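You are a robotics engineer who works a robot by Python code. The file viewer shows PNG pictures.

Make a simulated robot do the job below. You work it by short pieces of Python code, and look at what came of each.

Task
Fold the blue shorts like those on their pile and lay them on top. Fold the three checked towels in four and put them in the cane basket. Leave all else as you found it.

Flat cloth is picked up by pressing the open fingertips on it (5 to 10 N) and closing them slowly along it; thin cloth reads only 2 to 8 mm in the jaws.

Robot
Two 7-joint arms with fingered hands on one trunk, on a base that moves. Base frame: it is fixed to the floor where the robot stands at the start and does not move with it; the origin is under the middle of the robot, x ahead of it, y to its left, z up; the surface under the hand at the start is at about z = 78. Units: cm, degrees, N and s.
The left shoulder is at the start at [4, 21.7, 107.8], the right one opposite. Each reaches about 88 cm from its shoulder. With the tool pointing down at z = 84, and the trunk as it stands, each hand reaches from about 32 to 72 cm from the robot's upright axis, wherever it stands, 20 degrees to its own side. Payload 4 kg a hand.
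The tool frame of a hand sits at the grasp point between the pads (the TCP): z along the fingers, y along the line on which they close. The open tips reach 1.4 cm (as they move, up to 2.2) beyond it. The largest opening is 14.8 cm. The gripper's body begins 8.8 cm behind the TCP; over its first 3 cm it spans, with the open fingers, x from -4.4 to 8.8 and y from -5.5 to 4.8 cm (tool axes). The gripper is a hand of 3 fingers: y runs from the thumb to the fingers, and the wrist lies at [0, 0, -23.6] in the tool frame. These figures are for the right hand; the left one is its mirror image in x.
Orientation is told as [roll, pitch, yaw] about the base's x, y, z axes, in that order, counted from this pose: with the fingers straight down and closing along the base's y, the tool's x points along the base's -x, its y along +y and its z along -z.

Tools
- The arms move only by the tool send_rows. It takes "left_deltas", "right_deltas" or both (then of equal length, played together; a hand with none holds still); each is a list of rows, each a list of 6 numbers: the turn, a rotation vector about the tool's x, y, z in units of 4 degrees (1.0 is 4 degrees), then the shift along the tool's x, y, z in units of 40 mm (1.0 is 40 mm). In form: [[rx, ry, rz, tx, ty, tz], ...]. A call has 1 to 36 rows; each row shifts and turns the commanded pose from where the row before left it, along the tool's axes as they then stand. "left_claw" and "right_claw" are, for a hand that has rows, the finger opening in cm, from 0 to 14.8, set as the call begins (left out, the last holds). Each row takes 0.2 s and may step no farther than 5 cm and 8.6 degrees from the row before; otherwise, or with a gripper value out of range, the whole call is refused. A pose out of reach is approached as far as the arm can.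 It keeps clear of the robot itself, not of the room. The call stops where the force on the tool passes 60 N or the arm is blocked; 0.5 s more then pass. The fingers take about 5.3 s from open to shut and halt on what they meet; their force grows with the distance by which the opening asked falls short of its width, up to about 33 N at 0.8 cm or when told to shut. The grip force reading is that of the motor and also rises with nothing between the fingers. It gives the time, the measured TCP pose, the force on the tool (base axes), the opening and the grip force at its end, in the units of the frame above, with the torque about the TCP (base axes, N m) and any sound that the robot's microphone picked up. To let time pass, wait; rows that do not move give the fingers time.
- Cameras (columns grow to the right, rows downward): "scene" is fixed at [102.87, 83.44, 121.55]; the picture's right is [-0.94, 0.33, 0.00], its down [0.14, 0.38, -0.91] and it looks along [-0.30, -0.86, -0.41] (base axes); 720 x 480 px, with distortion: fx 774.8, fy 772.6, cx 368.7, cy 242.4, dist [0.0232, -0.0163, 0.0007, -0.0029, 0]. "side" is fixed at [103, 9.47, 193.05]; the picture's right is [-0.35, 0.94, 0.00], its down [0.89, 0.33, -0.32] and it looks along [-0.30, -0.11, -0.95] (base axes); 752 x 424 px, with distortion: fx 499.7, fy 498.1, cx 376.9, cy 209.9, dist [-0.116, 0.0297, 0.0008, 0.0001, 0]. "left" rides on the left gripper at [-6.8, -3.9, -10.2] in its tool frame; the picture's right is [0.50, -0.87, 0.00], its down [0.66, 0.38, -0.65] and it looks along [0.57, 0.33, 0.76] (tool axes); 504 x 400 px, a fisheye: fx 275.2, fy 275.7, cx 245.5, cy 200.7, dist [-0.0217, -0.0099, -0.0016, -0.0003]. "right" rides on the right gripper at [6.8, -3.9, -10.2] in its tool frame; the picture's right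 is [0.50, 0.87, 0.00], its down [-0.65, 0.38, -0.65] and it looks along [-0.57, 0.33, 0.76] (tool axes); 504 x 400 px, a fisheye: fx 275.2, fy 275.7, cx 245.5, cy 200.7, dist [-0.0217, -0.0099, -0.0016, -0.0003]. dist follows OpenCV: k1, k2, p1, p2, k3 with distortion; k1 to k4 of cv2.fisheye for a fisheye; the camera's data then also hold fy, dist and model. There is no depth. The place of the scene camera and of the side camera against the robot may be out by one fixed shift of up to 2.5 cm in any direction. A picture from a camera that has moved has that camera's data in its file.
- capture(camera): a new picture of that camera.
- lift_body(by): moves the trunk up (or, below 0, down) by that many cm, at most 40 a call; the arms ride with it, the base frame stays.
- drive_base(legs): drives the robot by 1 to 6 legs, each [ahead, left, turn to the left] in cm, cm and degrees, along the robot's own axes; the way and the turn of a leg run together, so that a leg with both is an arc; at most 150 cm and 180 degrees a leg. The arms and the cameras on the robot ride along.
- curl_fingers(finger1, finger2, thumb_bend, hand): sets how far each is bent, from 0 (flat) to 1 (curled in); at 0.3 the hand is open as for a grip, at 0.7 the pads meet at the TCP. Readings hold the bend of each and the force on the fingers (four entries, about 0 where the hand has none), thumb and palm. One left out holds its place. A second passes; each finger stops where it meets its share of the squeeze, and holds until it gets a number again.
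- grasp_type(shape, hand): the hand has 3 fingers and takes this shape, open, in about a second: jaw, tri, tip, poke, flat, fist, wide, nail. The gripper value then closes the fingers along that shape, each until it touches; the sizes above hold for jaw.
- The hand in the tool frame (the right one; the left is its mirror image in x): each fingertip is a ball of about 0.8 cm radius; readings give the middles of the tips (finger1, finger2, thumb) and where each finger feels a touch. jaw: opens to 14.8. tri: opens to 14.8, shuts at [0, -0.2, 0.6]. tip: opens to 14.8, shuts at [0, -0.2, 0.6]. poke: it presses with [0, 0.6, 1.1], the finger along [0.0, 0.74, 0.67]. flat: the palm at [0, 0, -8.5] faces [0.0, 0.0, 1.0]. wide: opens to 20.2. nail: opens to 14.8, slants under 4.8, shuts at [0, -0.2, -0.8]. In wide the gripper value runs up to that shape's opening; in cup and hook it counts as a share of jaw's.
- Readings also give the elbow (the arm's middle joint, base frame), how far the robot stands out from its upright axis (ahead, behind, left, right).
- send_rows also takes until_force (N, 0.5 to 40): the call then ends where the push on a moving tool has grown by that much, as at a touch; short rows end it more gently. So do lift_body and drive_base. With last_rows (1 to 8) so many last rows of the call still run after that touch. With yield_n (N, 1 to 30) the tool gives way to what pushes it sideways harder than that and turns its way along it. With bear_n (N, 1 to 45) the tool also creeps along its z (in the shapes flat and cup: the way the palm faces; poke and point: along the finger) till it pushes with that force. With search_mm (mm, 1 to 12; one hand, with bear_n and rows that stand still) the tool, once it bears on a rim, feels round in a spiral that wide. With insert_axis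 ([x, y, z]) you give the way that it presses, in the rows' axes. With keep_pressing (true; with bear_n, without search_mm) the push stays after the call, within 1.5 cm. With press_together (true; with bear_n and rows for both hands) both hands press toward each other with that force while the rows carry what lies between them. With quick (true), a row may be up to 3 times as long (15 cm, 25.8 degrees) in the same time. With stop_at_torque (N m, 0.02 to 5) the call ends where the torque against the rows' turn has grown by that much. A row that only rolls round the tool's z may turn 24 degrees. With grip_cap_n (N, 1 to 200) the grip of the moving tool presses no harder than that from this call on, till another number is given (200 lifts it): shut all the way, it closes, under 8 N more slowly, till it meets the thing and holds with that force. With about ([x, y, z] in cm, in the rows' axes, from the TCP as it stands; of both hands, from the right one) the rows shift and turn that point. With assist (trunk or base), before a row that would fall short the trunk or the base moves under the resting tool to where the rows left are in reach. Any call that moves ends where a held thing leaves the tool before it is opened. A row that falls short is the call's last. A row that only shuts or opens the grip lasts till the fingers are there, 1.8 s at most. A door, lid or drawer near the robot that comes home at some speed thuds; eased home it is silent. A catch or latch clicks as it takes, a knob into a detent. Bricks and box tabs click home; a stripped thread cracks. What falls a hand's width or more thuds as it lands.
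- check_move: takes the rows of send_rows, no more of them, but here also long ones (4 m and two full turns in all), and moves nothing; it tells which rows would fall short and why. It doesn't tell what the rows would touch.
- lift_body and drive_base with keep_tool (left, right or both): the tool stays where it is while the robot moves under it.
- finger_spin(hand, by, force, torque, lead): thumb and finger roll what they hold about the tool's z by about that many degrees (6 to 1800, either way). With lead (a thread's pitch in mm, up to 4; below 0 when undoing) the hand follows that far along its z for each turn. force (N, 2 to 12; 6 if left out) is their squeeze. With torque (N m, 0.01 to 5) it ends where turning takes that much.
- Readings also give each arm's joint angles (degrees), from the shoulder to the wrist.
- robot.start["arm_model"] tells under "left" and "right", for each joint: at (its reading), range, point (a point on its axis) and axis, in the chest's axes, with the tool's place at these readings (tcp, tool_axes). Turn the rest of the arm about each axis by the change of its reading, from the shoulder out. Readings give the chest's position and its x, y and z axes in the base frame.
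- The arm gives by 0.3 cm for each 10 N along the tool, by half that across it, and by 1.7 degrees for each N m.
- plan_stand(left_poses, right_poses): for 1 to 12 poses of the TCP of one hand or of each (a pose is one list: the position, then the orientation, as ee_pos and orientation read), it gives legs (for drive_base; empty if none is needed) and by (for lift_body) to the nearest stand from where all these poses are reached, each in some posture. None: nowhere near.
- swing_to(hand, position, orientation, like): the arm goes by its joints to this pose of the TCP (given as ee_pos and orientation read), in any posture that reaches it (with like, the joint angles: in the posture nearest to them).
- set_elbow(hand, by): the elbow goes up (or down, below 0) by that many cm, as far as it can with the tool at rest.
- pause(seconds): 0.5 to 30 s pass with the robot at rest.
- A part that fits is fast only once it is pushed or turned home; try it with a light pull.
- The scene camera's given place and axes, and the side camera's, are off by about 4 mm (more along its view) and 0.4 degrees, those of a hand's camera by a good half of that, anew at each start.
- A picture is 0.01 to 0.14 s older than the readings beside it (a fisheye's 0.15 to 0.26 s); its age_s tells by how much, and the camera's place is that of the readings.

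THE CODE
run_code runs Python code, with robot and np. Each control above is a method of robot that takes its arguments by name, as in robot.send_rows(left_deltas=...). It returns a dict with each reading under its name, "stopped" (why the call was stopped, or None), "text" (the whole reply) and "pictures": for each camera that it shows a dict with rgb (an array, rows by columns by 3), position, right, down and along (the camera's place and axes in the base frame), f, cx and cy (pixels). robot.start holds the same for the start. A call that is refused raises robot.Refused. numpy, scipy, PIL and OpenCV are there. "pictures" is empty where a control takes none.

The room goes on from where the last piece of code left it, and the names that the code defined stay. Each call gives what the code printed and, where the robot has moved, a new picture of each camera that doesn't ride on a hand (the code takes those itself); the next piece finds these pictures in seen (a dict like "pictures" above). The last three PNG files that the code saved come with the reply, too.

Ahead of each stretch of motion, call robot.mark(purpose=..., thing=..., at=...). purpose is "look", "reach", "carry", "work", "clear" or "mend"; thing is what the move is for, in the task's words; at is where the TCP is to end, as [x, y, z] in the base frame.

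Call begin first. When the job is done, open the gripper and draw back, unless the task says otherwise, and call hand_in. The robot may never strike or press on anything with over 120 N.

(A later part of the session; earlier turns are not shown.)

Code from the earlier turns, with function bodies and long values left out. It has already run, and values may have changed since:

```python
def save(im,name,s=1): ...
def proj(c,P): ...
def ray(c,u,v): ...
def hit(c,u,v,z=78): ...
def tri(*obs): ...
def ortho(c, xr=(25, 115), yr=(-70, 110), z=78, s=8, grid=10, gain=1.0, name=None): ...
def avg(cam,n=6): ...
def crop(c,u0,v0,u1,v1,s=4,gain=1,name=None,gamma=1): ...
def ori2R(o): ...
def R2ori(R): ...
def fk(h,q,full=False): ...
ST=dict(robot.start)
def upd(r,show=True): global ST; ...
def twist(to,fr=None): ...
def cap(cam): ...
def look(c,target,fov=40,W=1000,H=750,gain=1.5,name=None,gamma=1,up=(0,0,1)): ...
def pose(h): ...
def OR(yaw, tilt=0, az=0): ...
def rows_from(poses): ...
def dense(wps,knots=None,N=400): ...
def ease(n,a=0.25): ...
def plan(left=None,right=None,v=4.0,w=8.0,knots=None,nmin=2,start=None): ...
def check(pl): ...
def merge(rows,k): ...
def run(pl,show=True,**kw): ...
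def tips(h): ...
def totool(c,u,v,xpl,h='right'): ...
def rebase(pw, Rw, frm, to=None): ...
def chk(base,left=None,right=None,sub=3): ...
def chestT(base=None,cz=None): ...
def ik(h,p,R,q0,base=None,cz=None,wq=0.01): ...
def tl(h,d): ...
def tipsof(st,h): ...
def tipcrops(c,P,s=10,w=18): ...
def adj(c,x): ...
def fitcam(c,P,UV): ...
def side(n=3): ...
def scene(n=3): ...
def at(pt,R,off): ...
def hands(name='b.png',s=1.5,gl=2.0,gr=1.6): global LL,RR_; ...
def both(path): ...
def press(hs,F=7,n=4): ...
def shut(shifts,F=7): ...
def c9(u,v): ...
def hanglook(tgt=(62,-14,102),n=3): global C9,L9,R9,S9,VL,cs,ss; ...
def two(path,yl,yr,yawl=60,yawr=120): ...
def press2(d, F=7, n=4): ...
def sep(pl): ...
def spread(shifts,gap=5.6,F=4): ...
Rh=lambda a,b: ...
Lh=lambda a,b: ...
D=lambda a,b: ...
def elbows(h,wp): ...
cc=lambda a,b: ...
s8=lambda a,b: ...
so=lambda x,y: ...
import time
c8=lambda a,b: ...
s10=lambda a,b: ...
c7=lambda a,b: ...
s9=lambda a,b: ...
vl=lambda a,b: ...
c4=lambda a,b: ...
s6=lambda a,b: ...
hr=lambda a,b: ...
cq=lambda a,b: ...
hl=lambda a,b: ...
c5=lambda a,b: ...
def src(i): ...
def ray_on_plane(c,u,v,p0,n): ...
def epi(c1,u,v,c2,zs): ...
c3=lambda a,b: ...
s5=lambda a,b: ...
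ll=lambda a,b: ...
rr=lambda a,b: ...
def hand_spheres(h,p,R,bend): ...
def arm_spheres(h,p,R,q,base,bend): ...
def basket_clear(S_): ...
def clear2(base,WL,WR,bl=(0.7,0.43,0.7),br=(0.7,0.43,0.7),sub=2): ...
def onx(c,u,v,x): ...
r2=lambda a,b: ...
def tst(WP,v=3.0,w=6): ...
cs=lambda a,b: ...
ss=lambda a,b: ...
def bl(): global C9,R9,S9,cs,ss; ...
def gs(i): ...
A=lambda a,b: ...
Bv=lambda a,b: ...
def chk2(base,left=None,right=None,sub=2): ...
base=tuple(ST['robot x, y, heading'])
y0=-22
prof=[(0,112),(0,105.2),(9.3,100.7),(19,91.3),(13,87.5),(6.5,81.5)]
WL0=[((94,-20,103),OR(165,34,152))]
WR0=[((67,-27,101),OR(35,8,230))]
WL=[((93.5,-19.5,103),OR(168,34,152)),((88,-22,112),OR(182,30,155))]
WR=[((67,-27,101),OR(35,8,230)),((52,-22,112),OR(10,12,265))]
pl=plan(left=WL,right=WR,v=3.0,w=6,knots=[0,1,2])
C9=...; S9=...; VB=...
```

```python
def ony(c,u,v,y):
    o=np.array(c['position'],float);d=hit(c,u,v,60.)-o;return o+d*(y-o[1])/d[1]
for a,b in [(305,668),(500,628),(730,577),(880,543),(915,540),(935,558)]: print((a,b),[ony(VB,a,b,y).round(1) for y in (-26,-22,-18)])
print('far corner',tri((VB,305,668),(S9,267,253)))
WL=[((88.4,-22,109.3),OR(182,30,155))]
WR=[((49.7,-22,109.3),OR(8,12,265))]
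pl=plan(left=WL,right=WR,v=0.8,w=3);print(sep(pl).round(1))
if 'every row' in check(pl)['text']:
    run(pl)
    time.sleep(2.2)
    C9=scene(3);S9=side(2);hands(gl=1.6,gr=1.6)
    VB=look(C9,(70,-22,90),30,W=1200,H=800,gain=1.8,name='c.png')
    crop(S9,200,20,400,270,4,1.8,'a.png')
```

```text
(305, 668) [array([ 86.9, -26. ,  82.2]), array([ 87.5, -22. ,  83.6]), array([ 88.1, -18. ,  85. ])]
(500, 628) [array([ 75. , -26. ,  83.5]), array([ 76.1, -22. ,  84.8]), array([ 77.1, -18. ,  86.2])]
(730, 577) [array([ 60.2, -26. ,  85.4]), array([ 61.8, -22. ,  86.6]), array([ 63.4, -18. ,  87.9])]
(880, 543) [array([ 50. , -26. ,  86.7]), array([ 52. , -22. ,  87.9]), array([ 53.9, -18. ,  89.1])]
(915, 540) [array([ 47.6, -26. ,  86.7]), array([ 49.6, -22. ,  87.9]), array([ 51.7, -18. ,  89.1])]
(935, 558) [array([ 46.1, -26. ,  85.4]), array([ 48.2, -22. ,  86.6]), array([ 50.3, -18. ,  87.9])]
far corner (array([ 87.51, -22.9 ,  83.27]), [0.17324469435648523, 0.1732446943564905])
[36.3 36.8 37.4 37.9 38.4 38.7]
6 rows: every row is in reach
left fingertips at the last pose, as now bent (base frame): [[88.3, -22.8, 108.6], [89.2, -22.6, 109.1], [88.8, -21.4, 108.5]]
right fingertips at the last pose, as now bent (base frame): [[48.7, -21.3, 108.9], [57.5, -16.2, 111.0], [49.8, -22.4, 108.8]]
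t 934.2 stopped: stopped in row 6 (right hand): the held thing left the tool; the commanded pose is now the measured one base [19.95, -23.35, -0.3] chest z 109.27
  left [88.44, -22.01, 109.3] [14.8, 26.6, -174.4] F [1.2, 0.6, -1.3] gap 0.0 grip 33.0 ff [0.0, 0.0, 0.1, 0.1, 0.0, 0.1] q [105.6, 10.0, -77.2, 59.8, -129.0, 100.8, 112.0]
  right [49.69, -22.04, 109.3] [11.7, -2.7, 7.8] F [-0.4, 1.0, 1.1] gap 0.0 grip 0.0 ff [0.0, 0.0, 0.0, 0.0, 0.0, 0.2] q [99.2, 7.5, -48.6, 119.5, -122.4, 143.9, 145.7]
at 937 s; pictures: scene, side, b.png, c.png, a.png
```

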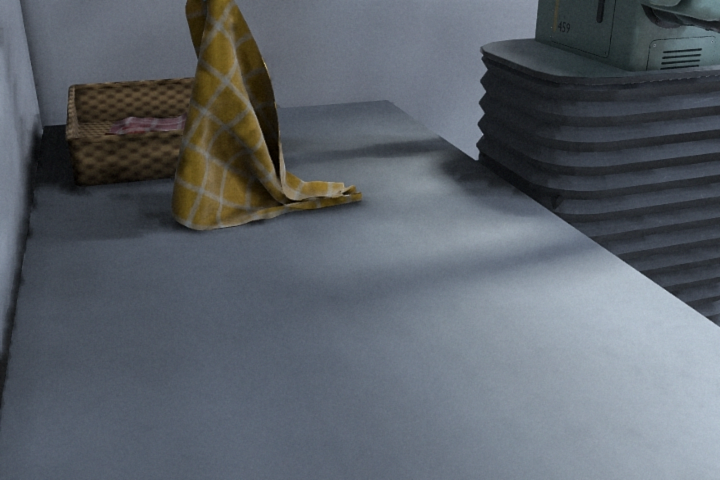

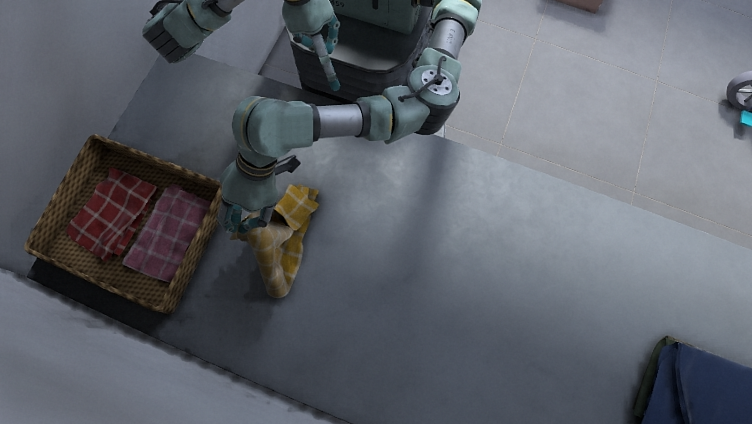

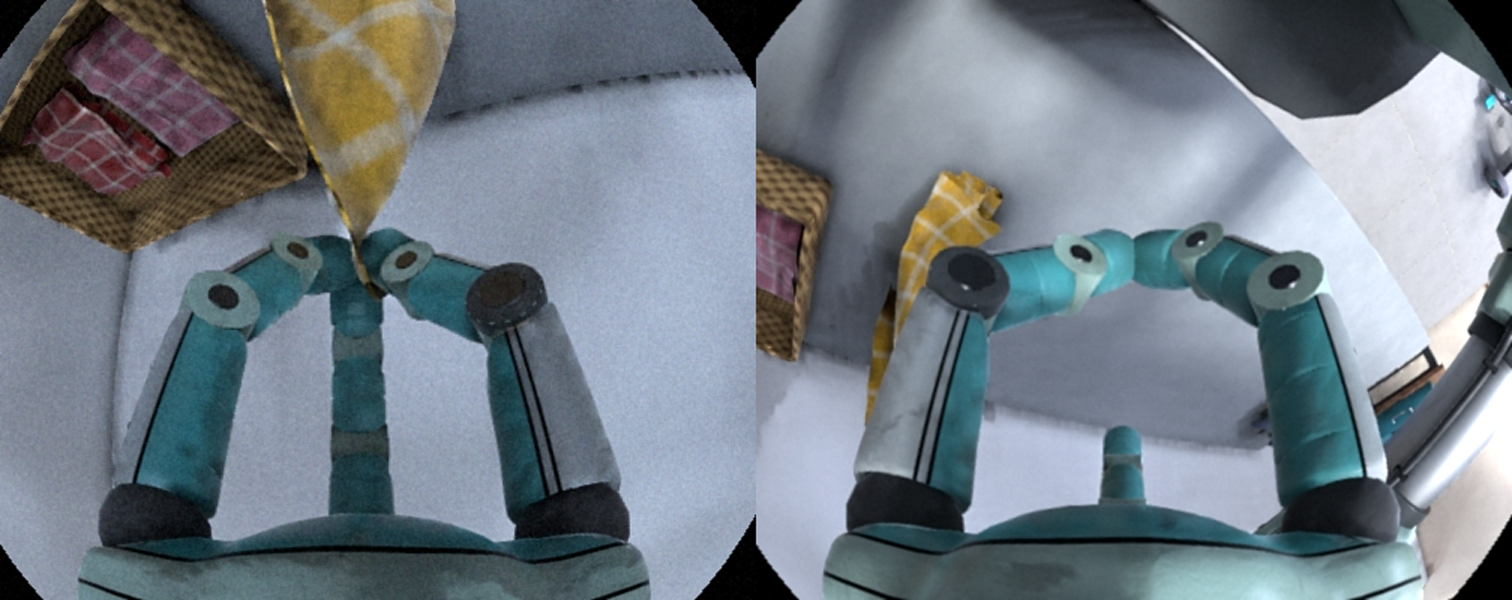

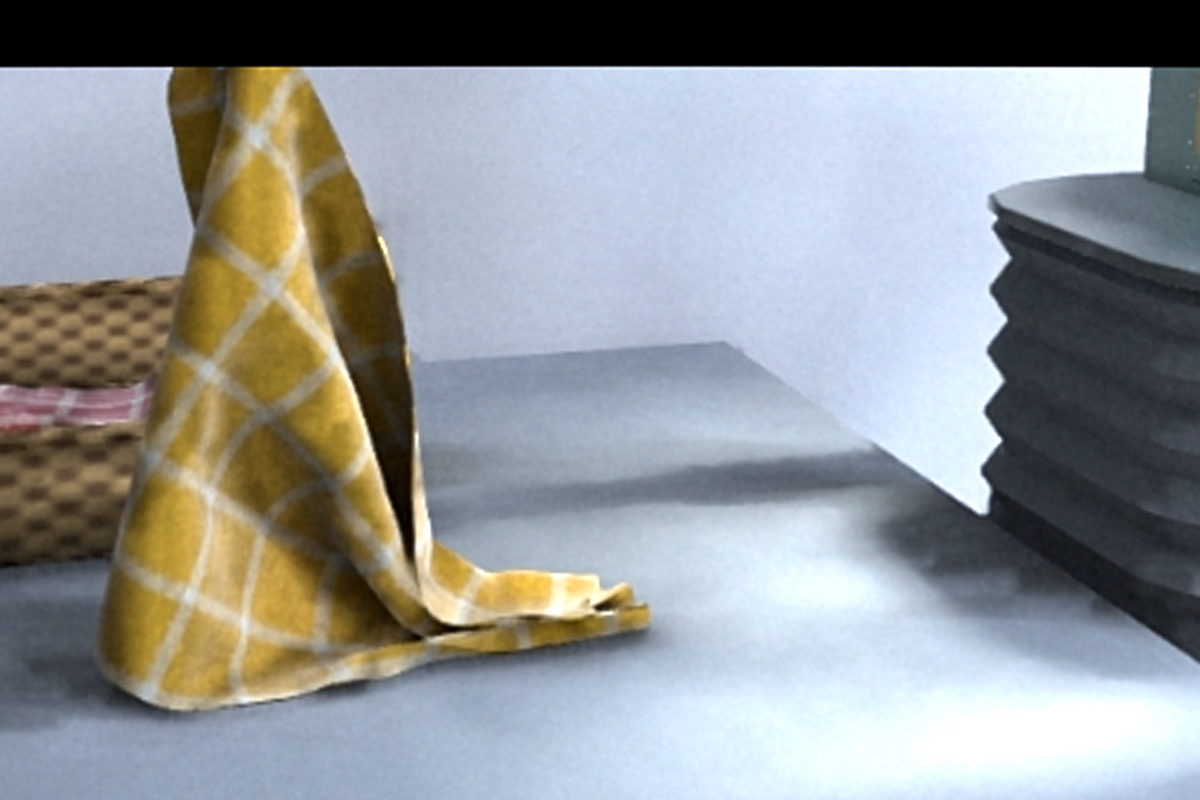

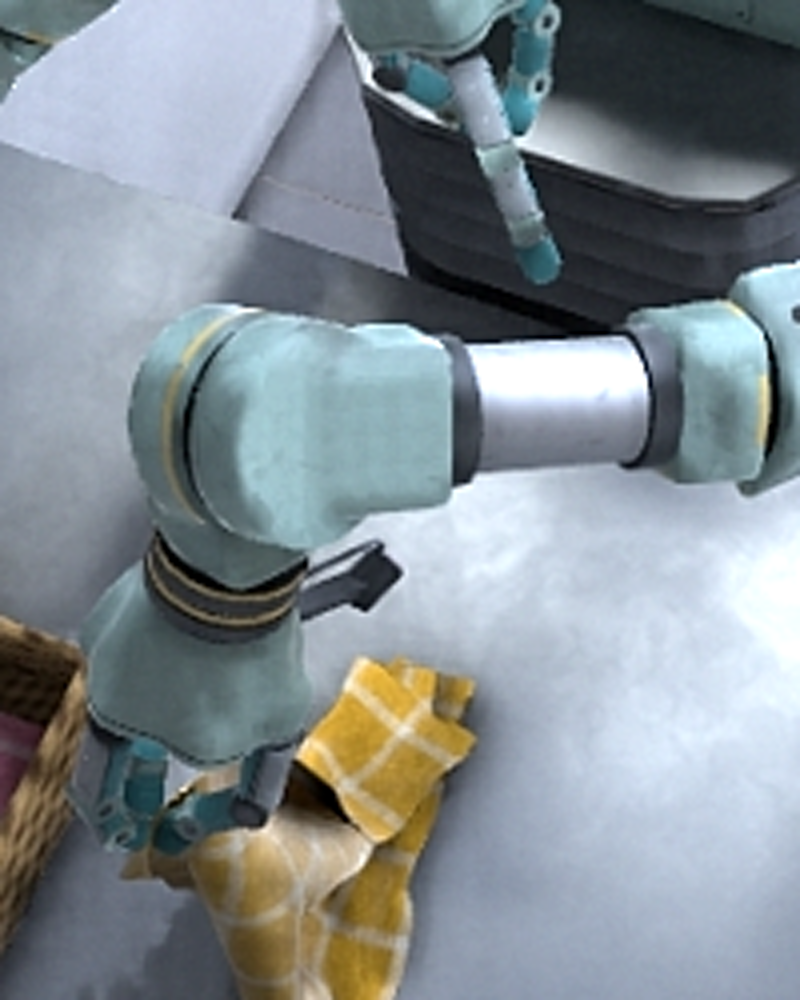

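```python
C9=scene(8);S9=side(8);R9=avg('right',6);L9=avg('left',4)
a=ortho(S9,xr=(64,96),yr=(-30,-6),z=79,s=30,grid=2,gain=1.6);b=ortho(R9,xr=(64,96),yr=(-30,-6),z=79,s=30,grid=2,gain=1.6)
save(np.hstack([a,b]),'a.png')
VB=look(C9,(76,-18,81),12,W=1200,H=700,gain=1.6,name='c.png')
VL=look(L9,(76,-18,81),70,W=900,H=900,gain=1.6,name='b.png',up=(1,0,0))
```

```text
at 939 s; pictures: a.png, c.png, b.png
```

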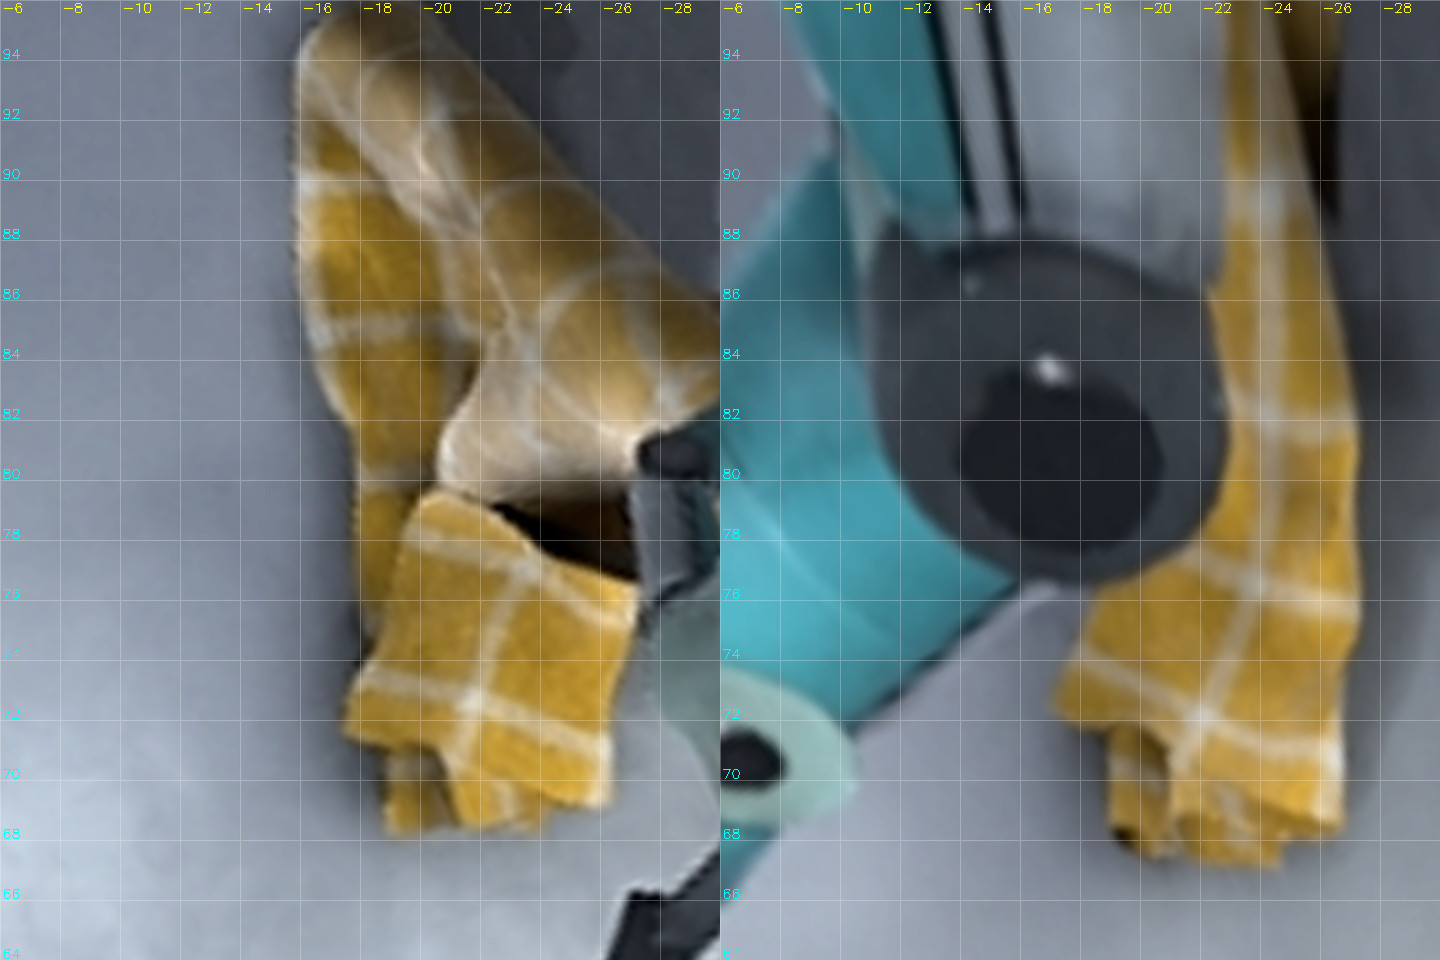

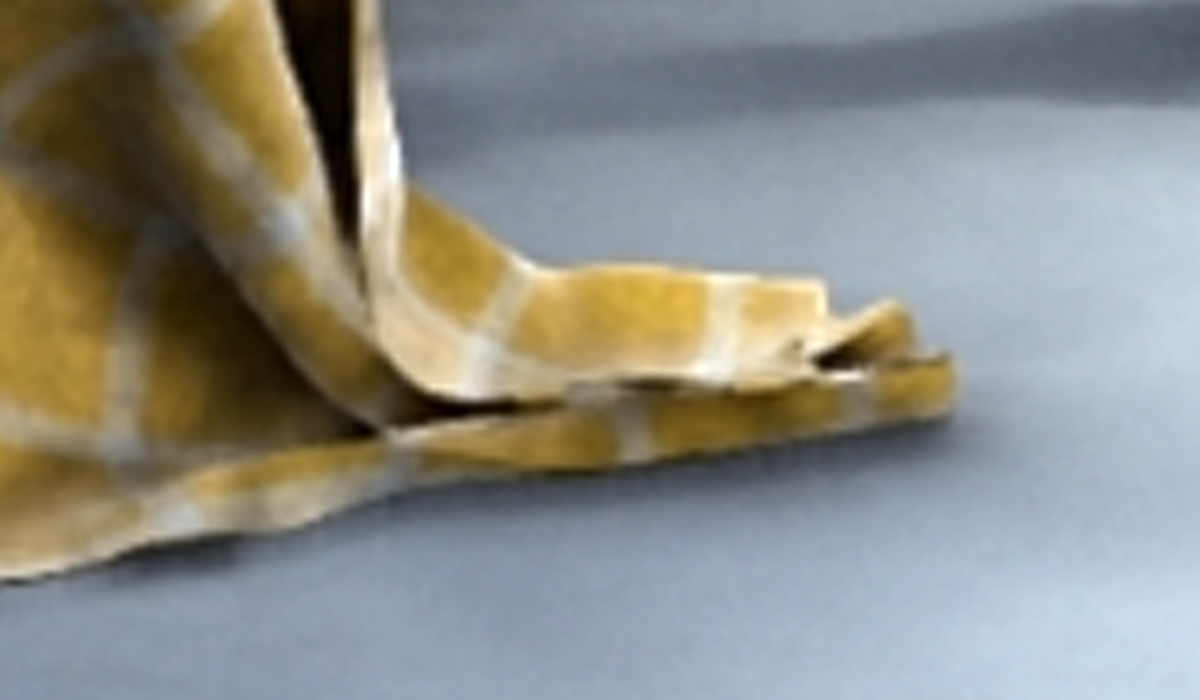

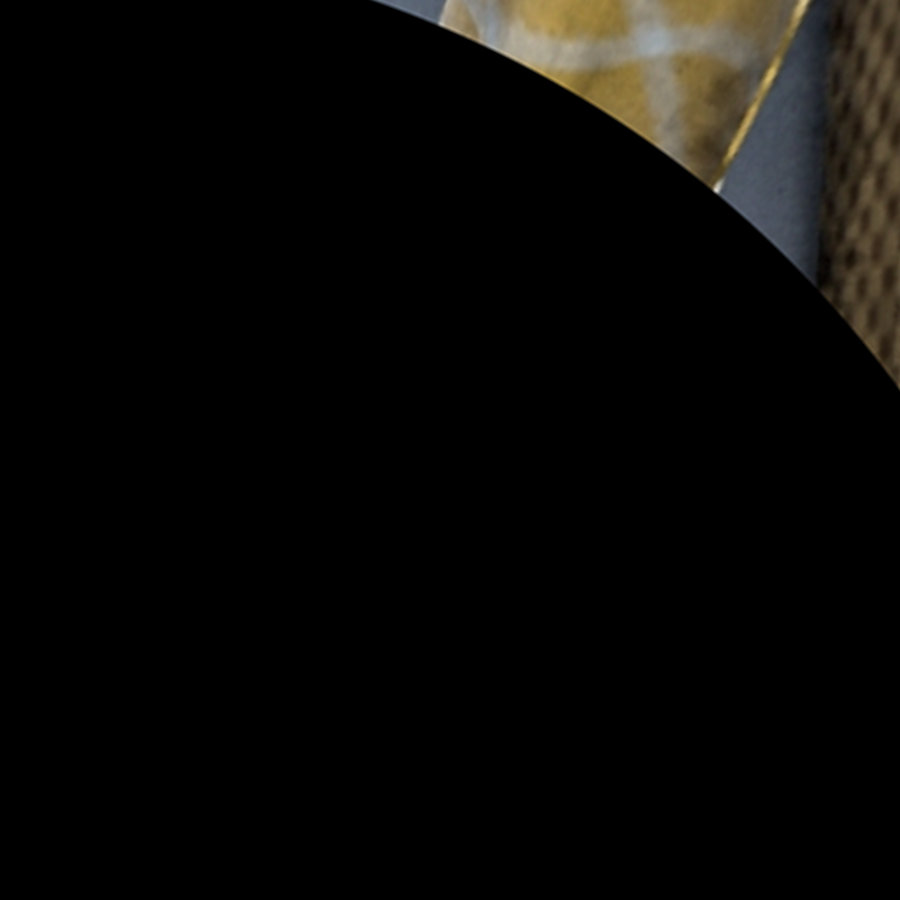

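```python
WL=[((84,-17,121),OR(205,35,162)),((80,-11,132),OR(240,38,172))]
pl=plan(left=WL,v=2.2,w=5)
clear2(tuple(ST['robot x, y, heading']),[pose('left')]+WL,[pose('right')]*3,bl=(.7,.7,.7),br=(.7,.15,.7),sub=1)
if 'every row' in check(pl)['text']:
    robot.mark(purpose='mend',thing='yellow checked towel (slipped corner)',at=[80,-11,132])
    run(pl)
    time.sleep(2.2)
    C9=scene(3);S9=side(3);R9=avg('right',3);L9=avg('left',2)
    VB=look(C9,(80,-11,93),22,W=800,H=900,gain=1.8);VA=look(S9,(80,-11,95),22,W=800,H=900,gain=1.8,up=(1,0,0))
    save(np.hstack([VB['rgb'],VA['rgb']]),'c.png')
    VR=look(R9,(80,-11,92),60,W=900,H=900,gain=1.6,name='a.png');hands(gl=1.6,gr=1.6)
```

```text
[ 88.4 -22.  109.3] [ 49.7 -22.  109.3] sep 38.8 arms 11.0 basket L 25.7 R 28.0 err 0.00 0.00 elbowR y -47.8
[ 84. -17. 121.] [ 49.7 -22.  109.3] sep 36.6 arms 14.4 basket L 38.2 R 28.0 err 0.00 0.00 elbowR y -47.8
[ 80. -11. 132.] [ 49.7 -22.  109.3] sep 39.4 arms 13.7 basket L 50.9 R 28.0 err 0.00 0.00 elbowR y -47.8
19 rows: every row is in reach
left fingertips at the last pose, as now bent (base frame): [[80.7, -11.8, 131.7], [81.0, -10.8, 131.9], [79.9, -10.7, 131.0]]
t 943.4 stopped: None base [19.95, -23.35, -0.3] chest z 109.27
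  left [79.94, -10.92, 131.98] [36.0, 13.6, -115.7] F [2.1, 0.8, -3.1] gap 0.0 grip 32.9 ff [0.1, 0.0, 0.1, 0.0, 0.0, 0.1] q [129.5, 18.3, -76.4, 61.0, -135.6, 124.0, 151.3]
  right [49.69, -21.99, 109.31] [11.7, -2.7, 7.9] F [-0.1, 0.6, 0.8] gap 0.0 grip 0.0 ff [0.0, 0.0, 0.0, 0.1, 0.0, 0.1] q [99.2, 7.5, -48.6, 119.4, -122.4, 143.8, 145.6]
at 946 s; pictures: scene, side, c.png, a.png, b.png
```

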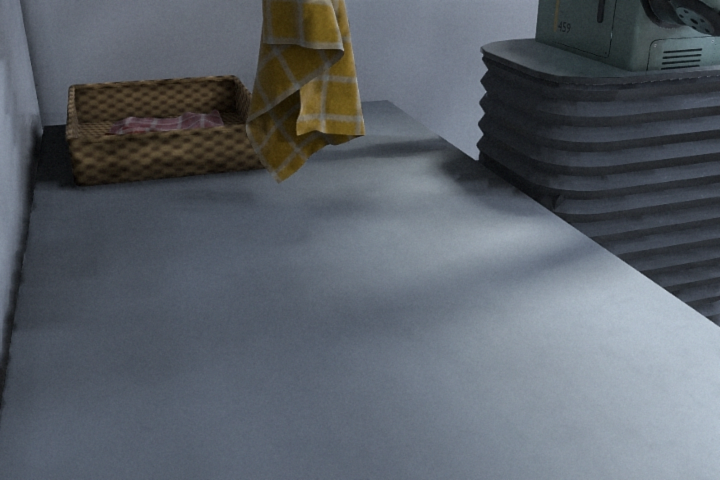

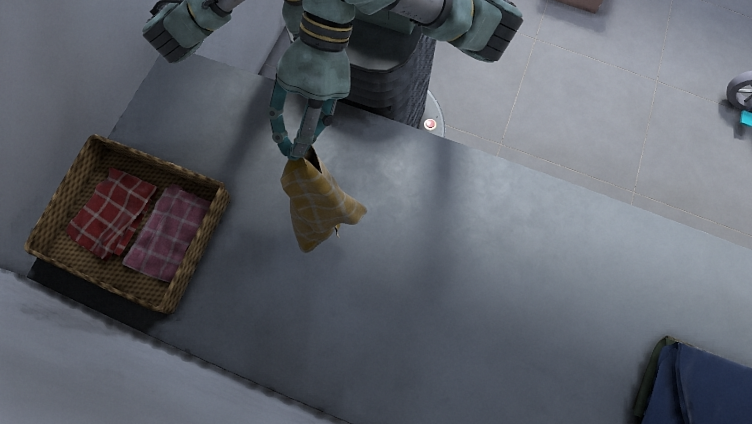

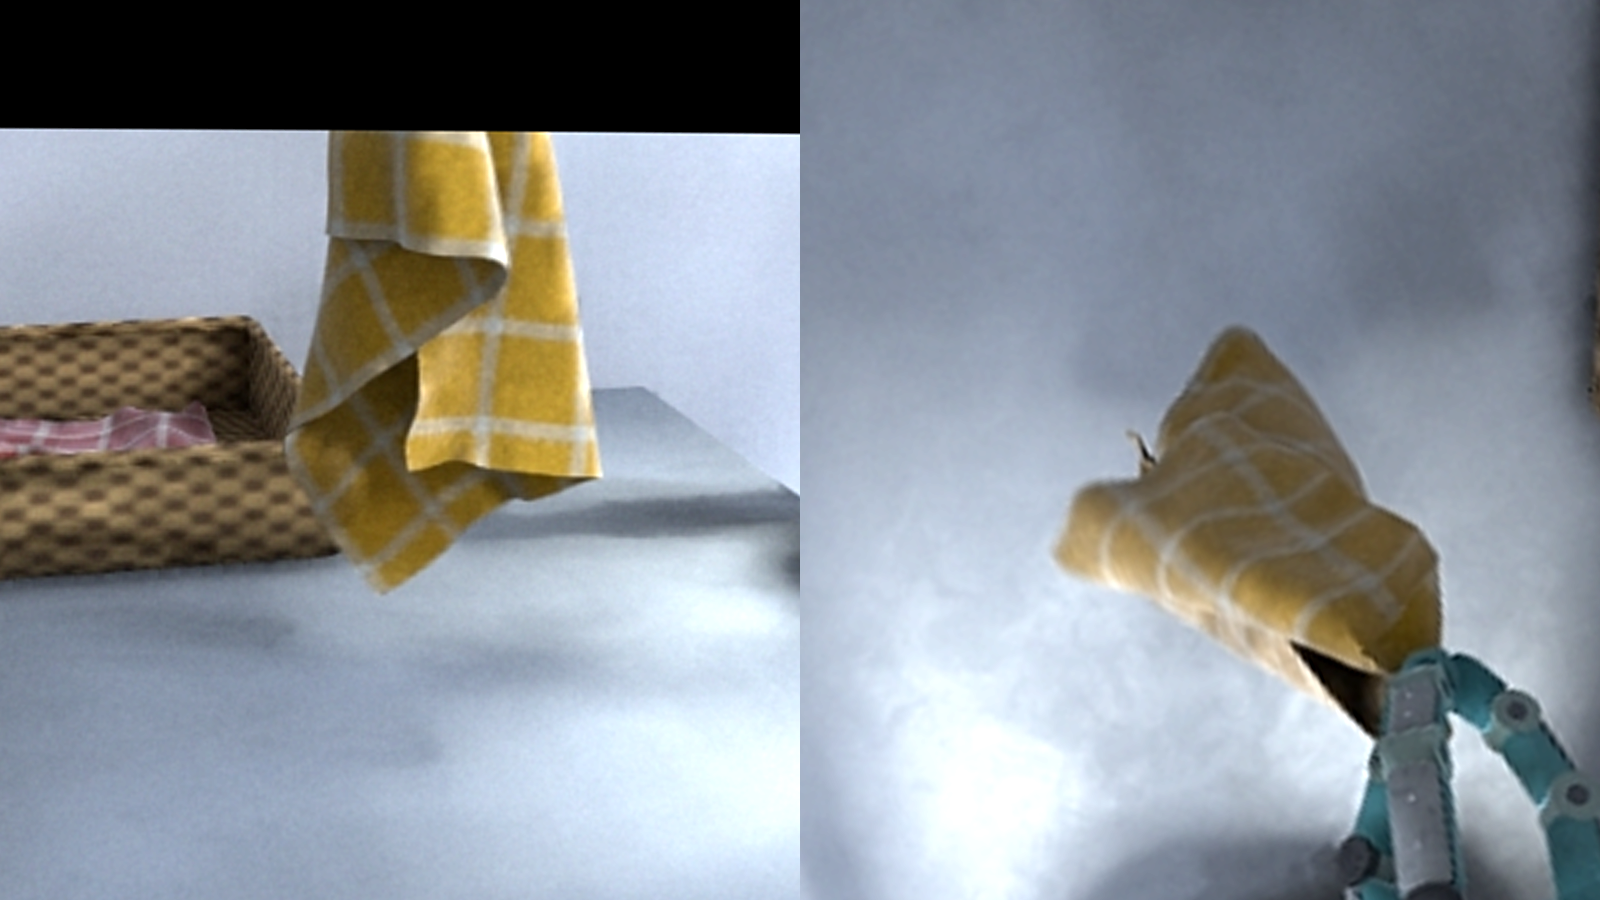

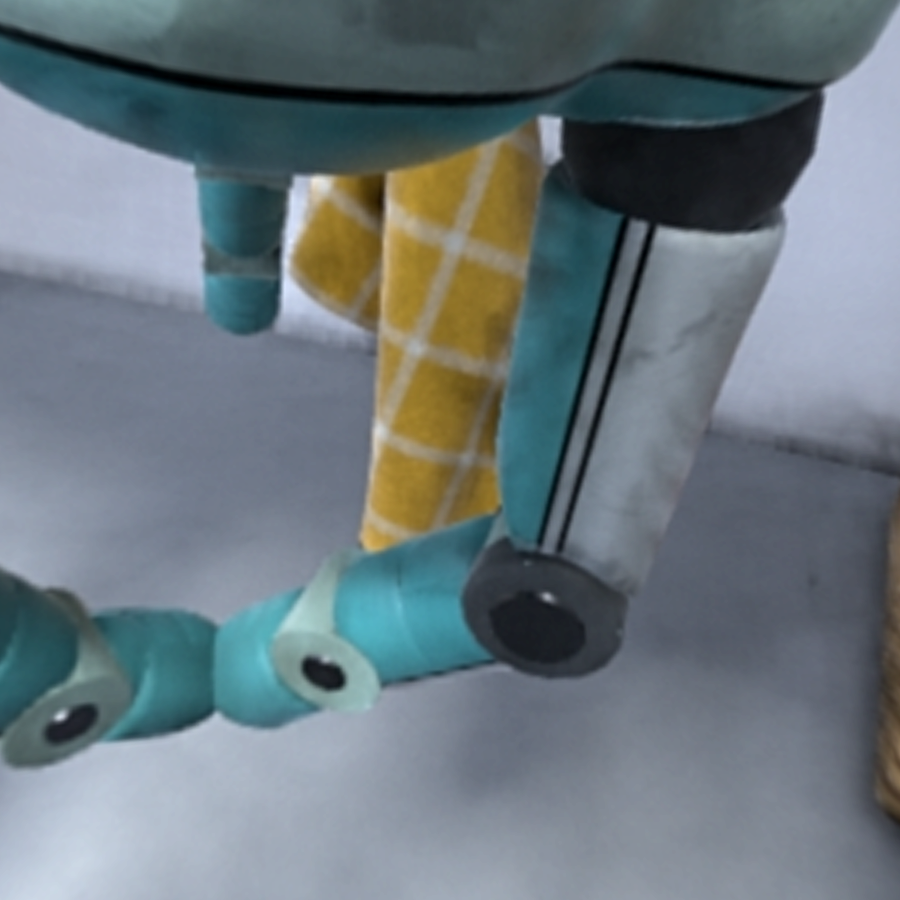

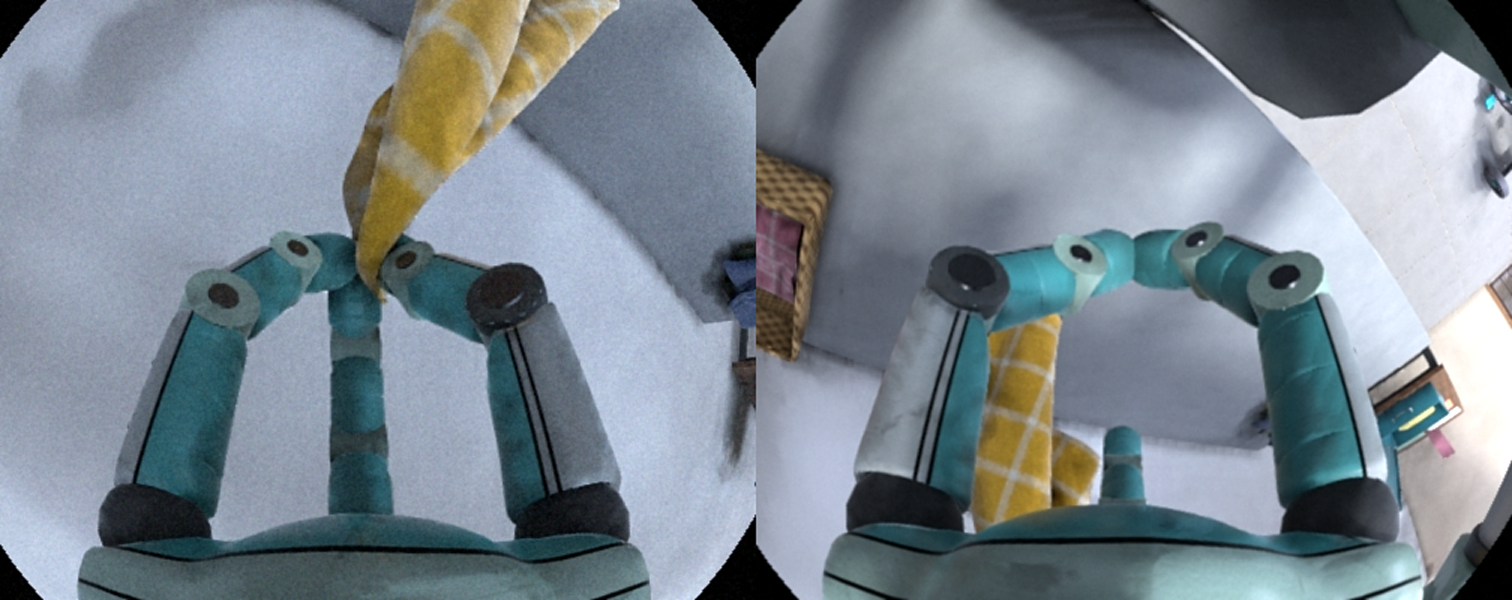

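```python
A=lambda a,b:(VA,a-800,b)
print('Y1?',tri((VB,385,595),A(1133,433)));print('Y2?',tri((VB,408,470),A(1133,433)))
print('fold',tri((VB,600,477),(VR,366,550)))
print('Y4 bulge',tri((VB,508,270),A(1055,545)),tri((VB,508,270),(VR,292,265)))
print('far bulge',tri((VB,285,440),A(1235,327)))
for y in (-14,-12,-10,-8,-6,-4):
    P=ony(VB,408,470,y);print(P.round(1),np.round(proj(VA,P))+[800,0],np.round(proj(VR,P)),np.round(proj(L9,P)*1.5))
VL=look(L9,(78,-10,95),50,W=900,H=900,gain=1.6,name='a.png',up=(1,0,0))
```

```text
Y1? (array([80.11, -9.26, 86.32]), [1.0772440439325115, 1.0772440439325035])
Y2? (array([80.44, -7.98, 92.84]), [0.08060633039100447, 0.08060633039101718])
fold (array([ 69.96, -10.69,  91.15]), [0.28683071571701463, 0.28683071571699387])
Y4 bulge (array([ 77.56,  -2.48, 103.29]), [0.3329538185431367, 0.3329538185431363]) (array([ 77.23,  -2.55, 103.39]), [0.05292737773347487, 0.052927377733489676])
far bulge (array([ 85.58, -13.12,  93.27]), [0.2586692043725849, 0.25866920437258245])
[ 78.8 -14.   91.1] [1241.  452.] [486. 484.] [ 506. -100.]
[ 79.3 -12.   91.7] [1206.  447.] [460. 464.] [519. -85.]
[ 79.8 -10.   92.2] [1170.  442.] [435. 444.] [533. -70.]
[80.4 -8.  92.8] [1133.  436.] [410. 425.] [546. -53.]
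[80.9 -6.  93.4] [1096.  431.] [386. 406.] [558. -36.]
[81.4 -4.  94. ] [1057.  425.] [363. 388.] [570. -19.]
at 946 s; pictures: a.png
```

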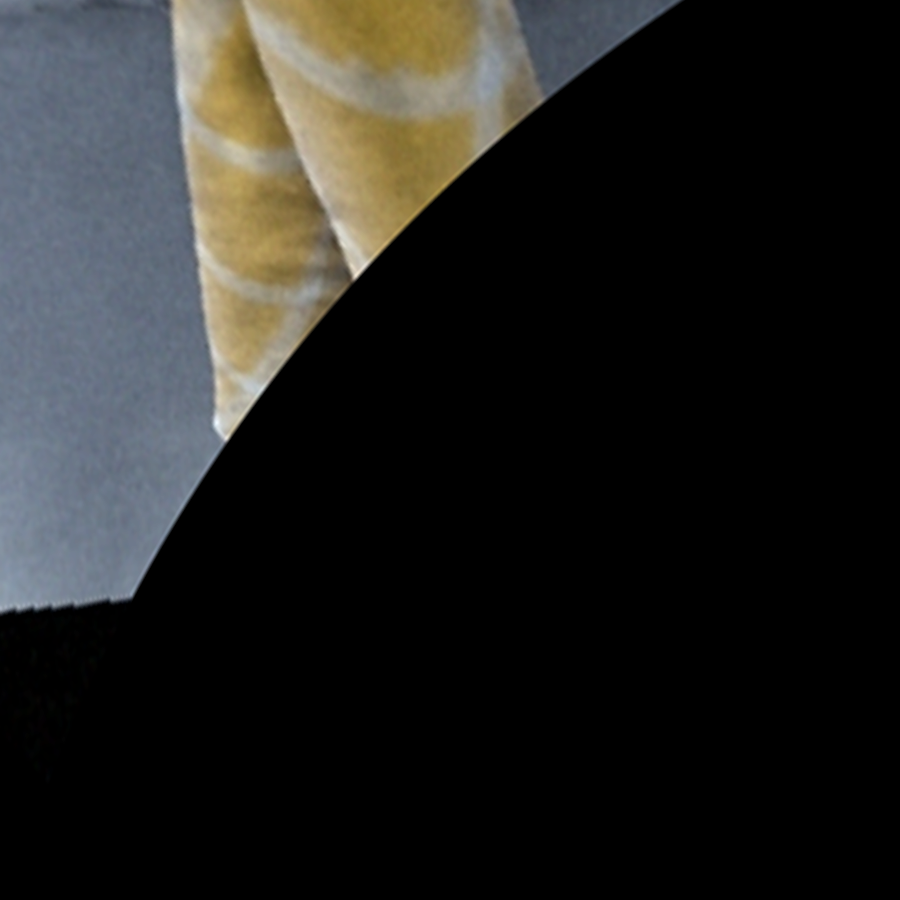

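```python
B=(15,3,0)
y0=3
prof=[(0,112),(0,105.2),(-9.3,100.7),(-19,91.3),(-13,87.5),(-6.5,81.5)]
WLf=[((48,y0+dy,z),OR(6,t,az)) for (dy,z),t,az in zip(prof,[12,14,20,25,27,30],[95]*6)]
for name,ya,yf in (('thumb out',110,180),('thumb in',-70,0)):
    WRf=[((87,y0+dy,z),OR(yf,t,az)) for (dy,z),t,az in zip(prof,[36,34,30,28,31,36],[205,205,195,180,172,165])]
    WL=[((58,16,131),OR(105,12,170)),((58,16,131),OR(105,12,170)),((55,14,126),OR(70,12,150)),((51,8,118),OR(30,12,120))]+WLf
    WR=[((58,-2,96),OR(ya,60,285)),((59,11,94.5),OR(ya,78,290)),((66,-2,98),OR(ya+15,45,280)),((78,-8,106),OR((ya+yf)/2+15,28,235))]+WRf
    print(name);chk2(B,left=WL,right=WR)
    clear2(B,WL,WR,bl=(.7,.7,.7),br=(.7,.7,.7),sub=1)
```

```text
thumb out
(15, 3, 0) every row is in reach
[ 58.  16. 131.] [58. -2. 96.] sep 39.4 arms 32.5 basket L 69.9 R 21.1 err 0.01 0.01 elbowR y -36.2
[ 58.  16. 131.] [59.  11.  94.5] sep 36.9 arms 29.9 basket L 69.9 R 22.9 err 0.00 0.00 elbowR y -24.7
[ 55.  14. 126.] [66. -2. 98.] sep 34.1 arms 26.0 basket L 66.5 R 22.1 err 0.00 0.00 elbowR y -34.4
[ 51.   8. 118.] [ 78.  -8. 106.] sep 33.6 arms 21.5 basket L 58.7 R 29.8 err 0.00 0.00 elbowR y -32.9
[ 48.   3. 112.] [ 87.   3. 112.] sep 39.0 arms 8.0 basket L 53.5 R 37.5 err 0.00 0.00 elbowR y -18.5
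[ 48.    3.  105.2] [ 87.    3.  105.2] sep 39.0 arms 9.5 basket L 50.6 R 33.3 err 0.00 0.00 elbowR y -20.0
[ 48.   -6.3 100.7] [ 87.   -6.3 100.7] sep 39.0 arms 8.7 basket L 42.3 R 29.7 err 0.00 0.00 elbowR y -26.3
[ 48.  -16.   91.3] [ 87.  -16.   91.3] sep 39.0 arms 7.5 basket L 32.8 R 19.3 err 0.00 0.00 elbowR y -32.0
[ 48.  -10.   87.5] [ 87.  -10.   87.5] sep 39.0 arms 8.4 basket L 35.9 R 24.5 err 0.00 0.00 elbowR y -27.4
[48.  -3.5 81.5] [87.  -3.5 81.5] sep 39.0 arms 8.2 basket L 40.3 R 25.0 err 0.00 0.00 elbowR y -20.7
thumb in
(15, 3, 0) every row is in reach
[ 58.  16. 131.] [58. -2. 96.] sep 39.4 arms 30.2 basket L 69.9 R 21.6 err 0.01 0.00 elbowR y -26.5
[ 58.  16. 131.] [59.  11.  94.5] sep 36.9 arms 26.7 basket L 69.9 R 24.8 err 0.00 0.00 elbowR y -14.1
[ 55.  14. 126.] [66. -2. 98.] sep 34.1 arms 23.6 basket L 66.5 R 20.9 err 0.00 0.00 elbowR y -28.2
[ 51.   8. 118.] [ 78.  -8. 106.] sep 33.6 arms 21.5 basket L 58.7 R 26.0 err 0.00 0.00 elbowR y -30.0
[ 48.   3. 112.] [ 87.   3. 112.] sep 39.0 arms 7.3 basket L 53.5 R 35.6 err 0.00 0.00 elbowR y -16.7
[ 48.    3.  105.2] [ 87.    3.  105.2] sep 39.0 arms 8.4 basket L 50.6 R 31.3 err 0.00 0.00 elbowR y -17.9
[ 48.   -6.3 100.7] [ 87.   -6.3 100.7] sep 39.0 arms 7.4 basket L 42.3 R 26.8 err 0.00 0.00 elbowR y -24.4
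[ 48.  -16.   91.3] [ 87.  -16.   91.3] sep 39.0 arms 5.4 basket L 32.8 R 17.9 err 0.00 0.00 elbowR y -30.3
[ 48.  -10.   87.5] [ 87.  -10.   87.5] sep 39.0 arms 7.1 basket L 35.9 R 22.6 err 0.00 0.00 elbowR y -26.7
[48.  -3.5 81.5] [87.  -3.5 81.5] sep 39.0 arms 7.9 basket L 40.3 R 24.7 err 0.00 0.00 elbowR y -20.7
at 946 s; pictures: scene, side
```

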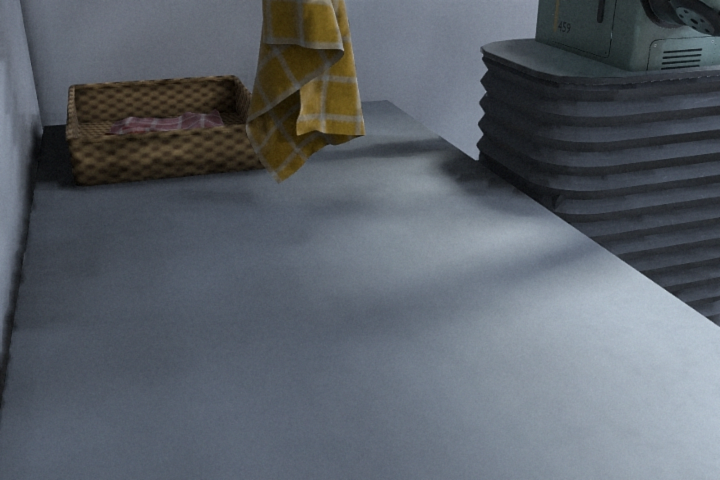

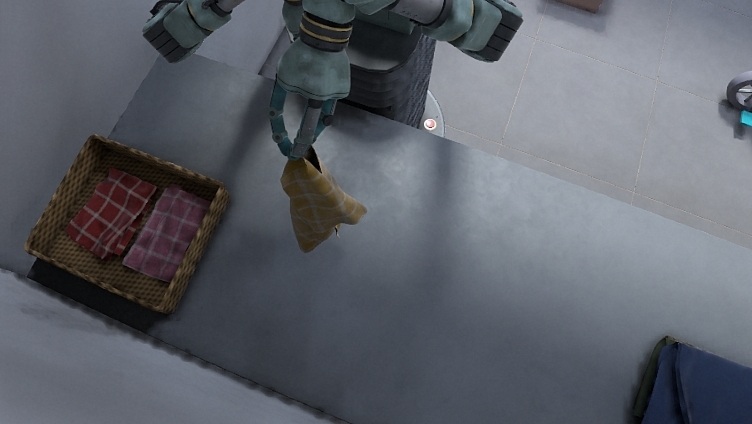

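```python
robot.mark(purpose='mend',thing='yellow checked towel (slipped corner)',at=[58,16,131])
upd(robot.drive_base(legs=[twist((15,3,0))]),False)
print(ST['robot x, y, heading'])
WL=[((67,16,132),OR(175,26,172)),((58,16,131.5),OR(108,12,170))]
WR=[((51,-2,104),OR(-25,35,275)),((61,-3,97),OR(-68,66,290))]
pl=plan(left=WL,right=WR,v=2.2,w=5,knots=[0,1,2])
clear2(tuple(ST['robot x, y, heading']),[pose('left')]+WL,[pose('right')]+WR,bl=(.7,.7,.7),br=(.55,.55,.55),sub=1)
if 'every row' in check(pl)['text']:
    run(pl,right_claw=5.0)
    time.sleep(2.2)
    C9=scene(3);S9=side(3);R9=avg('right',3);L9=avg('left',2)
    VB=look(C9,(58,15,95),28,W=800,H=900,gain=1.8);VA=look(S9,(58,14,97),22,W=800,H=900,gain=1.8,up=(1,0,0))
    save(np.hstack([VB['rgb'],VA['rgb']]),'c.png')
    VR=look(R9,(58,14,93),70,W=900,H=900,gain=1.6,name='a.png');hands(gl=1.6,gr=1.6)
```

```text
[14.86, 2.32, -0.3]
[ 75.   14.6 132. ] [ 44.7   3.5 109.3] sep 39.4 arms 13.7 basket L 67.3 R 33.7 err 0.00 0.00 elbowR y -22.3
[ 67.  16. 132.] [ 51.  -2. 104.] sep 36.9 arms 25.5 basket L 69.1 R 21.6 err 0.00 0.00 elbowR y -31.8
[ 58.   16.  131.5] [61. -3. 97.] sep 39.5 arms 31.6 basket L 70.2 R 18.3 err 0.00 0.00 elbowR y -29.4
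34 rows: every row is in reach
left fingertips at the last pose, as now bent (base frame): [[57.4, 16.2, 130.6], [57.7, 15.2, 130.8], [58.9, 16.0, 130.9]]
right fingertips at the last pose, as now bent (base frame): [[61.6, -2.5, 97.3], [67.3, -4.9, 89.4], [60.8, -3.1, 96.9]]
t 957.5 stopped: None base [14.86, 2.3, -0.3] chest z 109.26
  left [58.08, 15.8, 131.39] [-10.7, 5.7, 107.2] F [1.8, 0.7, -1.3] gap 0.0 grip 32.8 ff [0.0, 0.0, 0.0, 0.1, 0.1, 0.0] q [149.6, 21.7, -102.2, 68.6, -104.3, 141.8, 13.3]
  right [61.09, -3.21, 96.95] [4.5, 66.1, -65.1] F [-0.3, 2.7, 2.3] gap 4.99 grip 0.1 ff [0.0, 0.1, 0.0, 0.2, 0.0, 0.1] q [49.9, 18.0, -16.1, 92.4, -123.1, 132.3, 172.1]
at 961 s; pictures: scene, side, c.png, a.png, b.png
```

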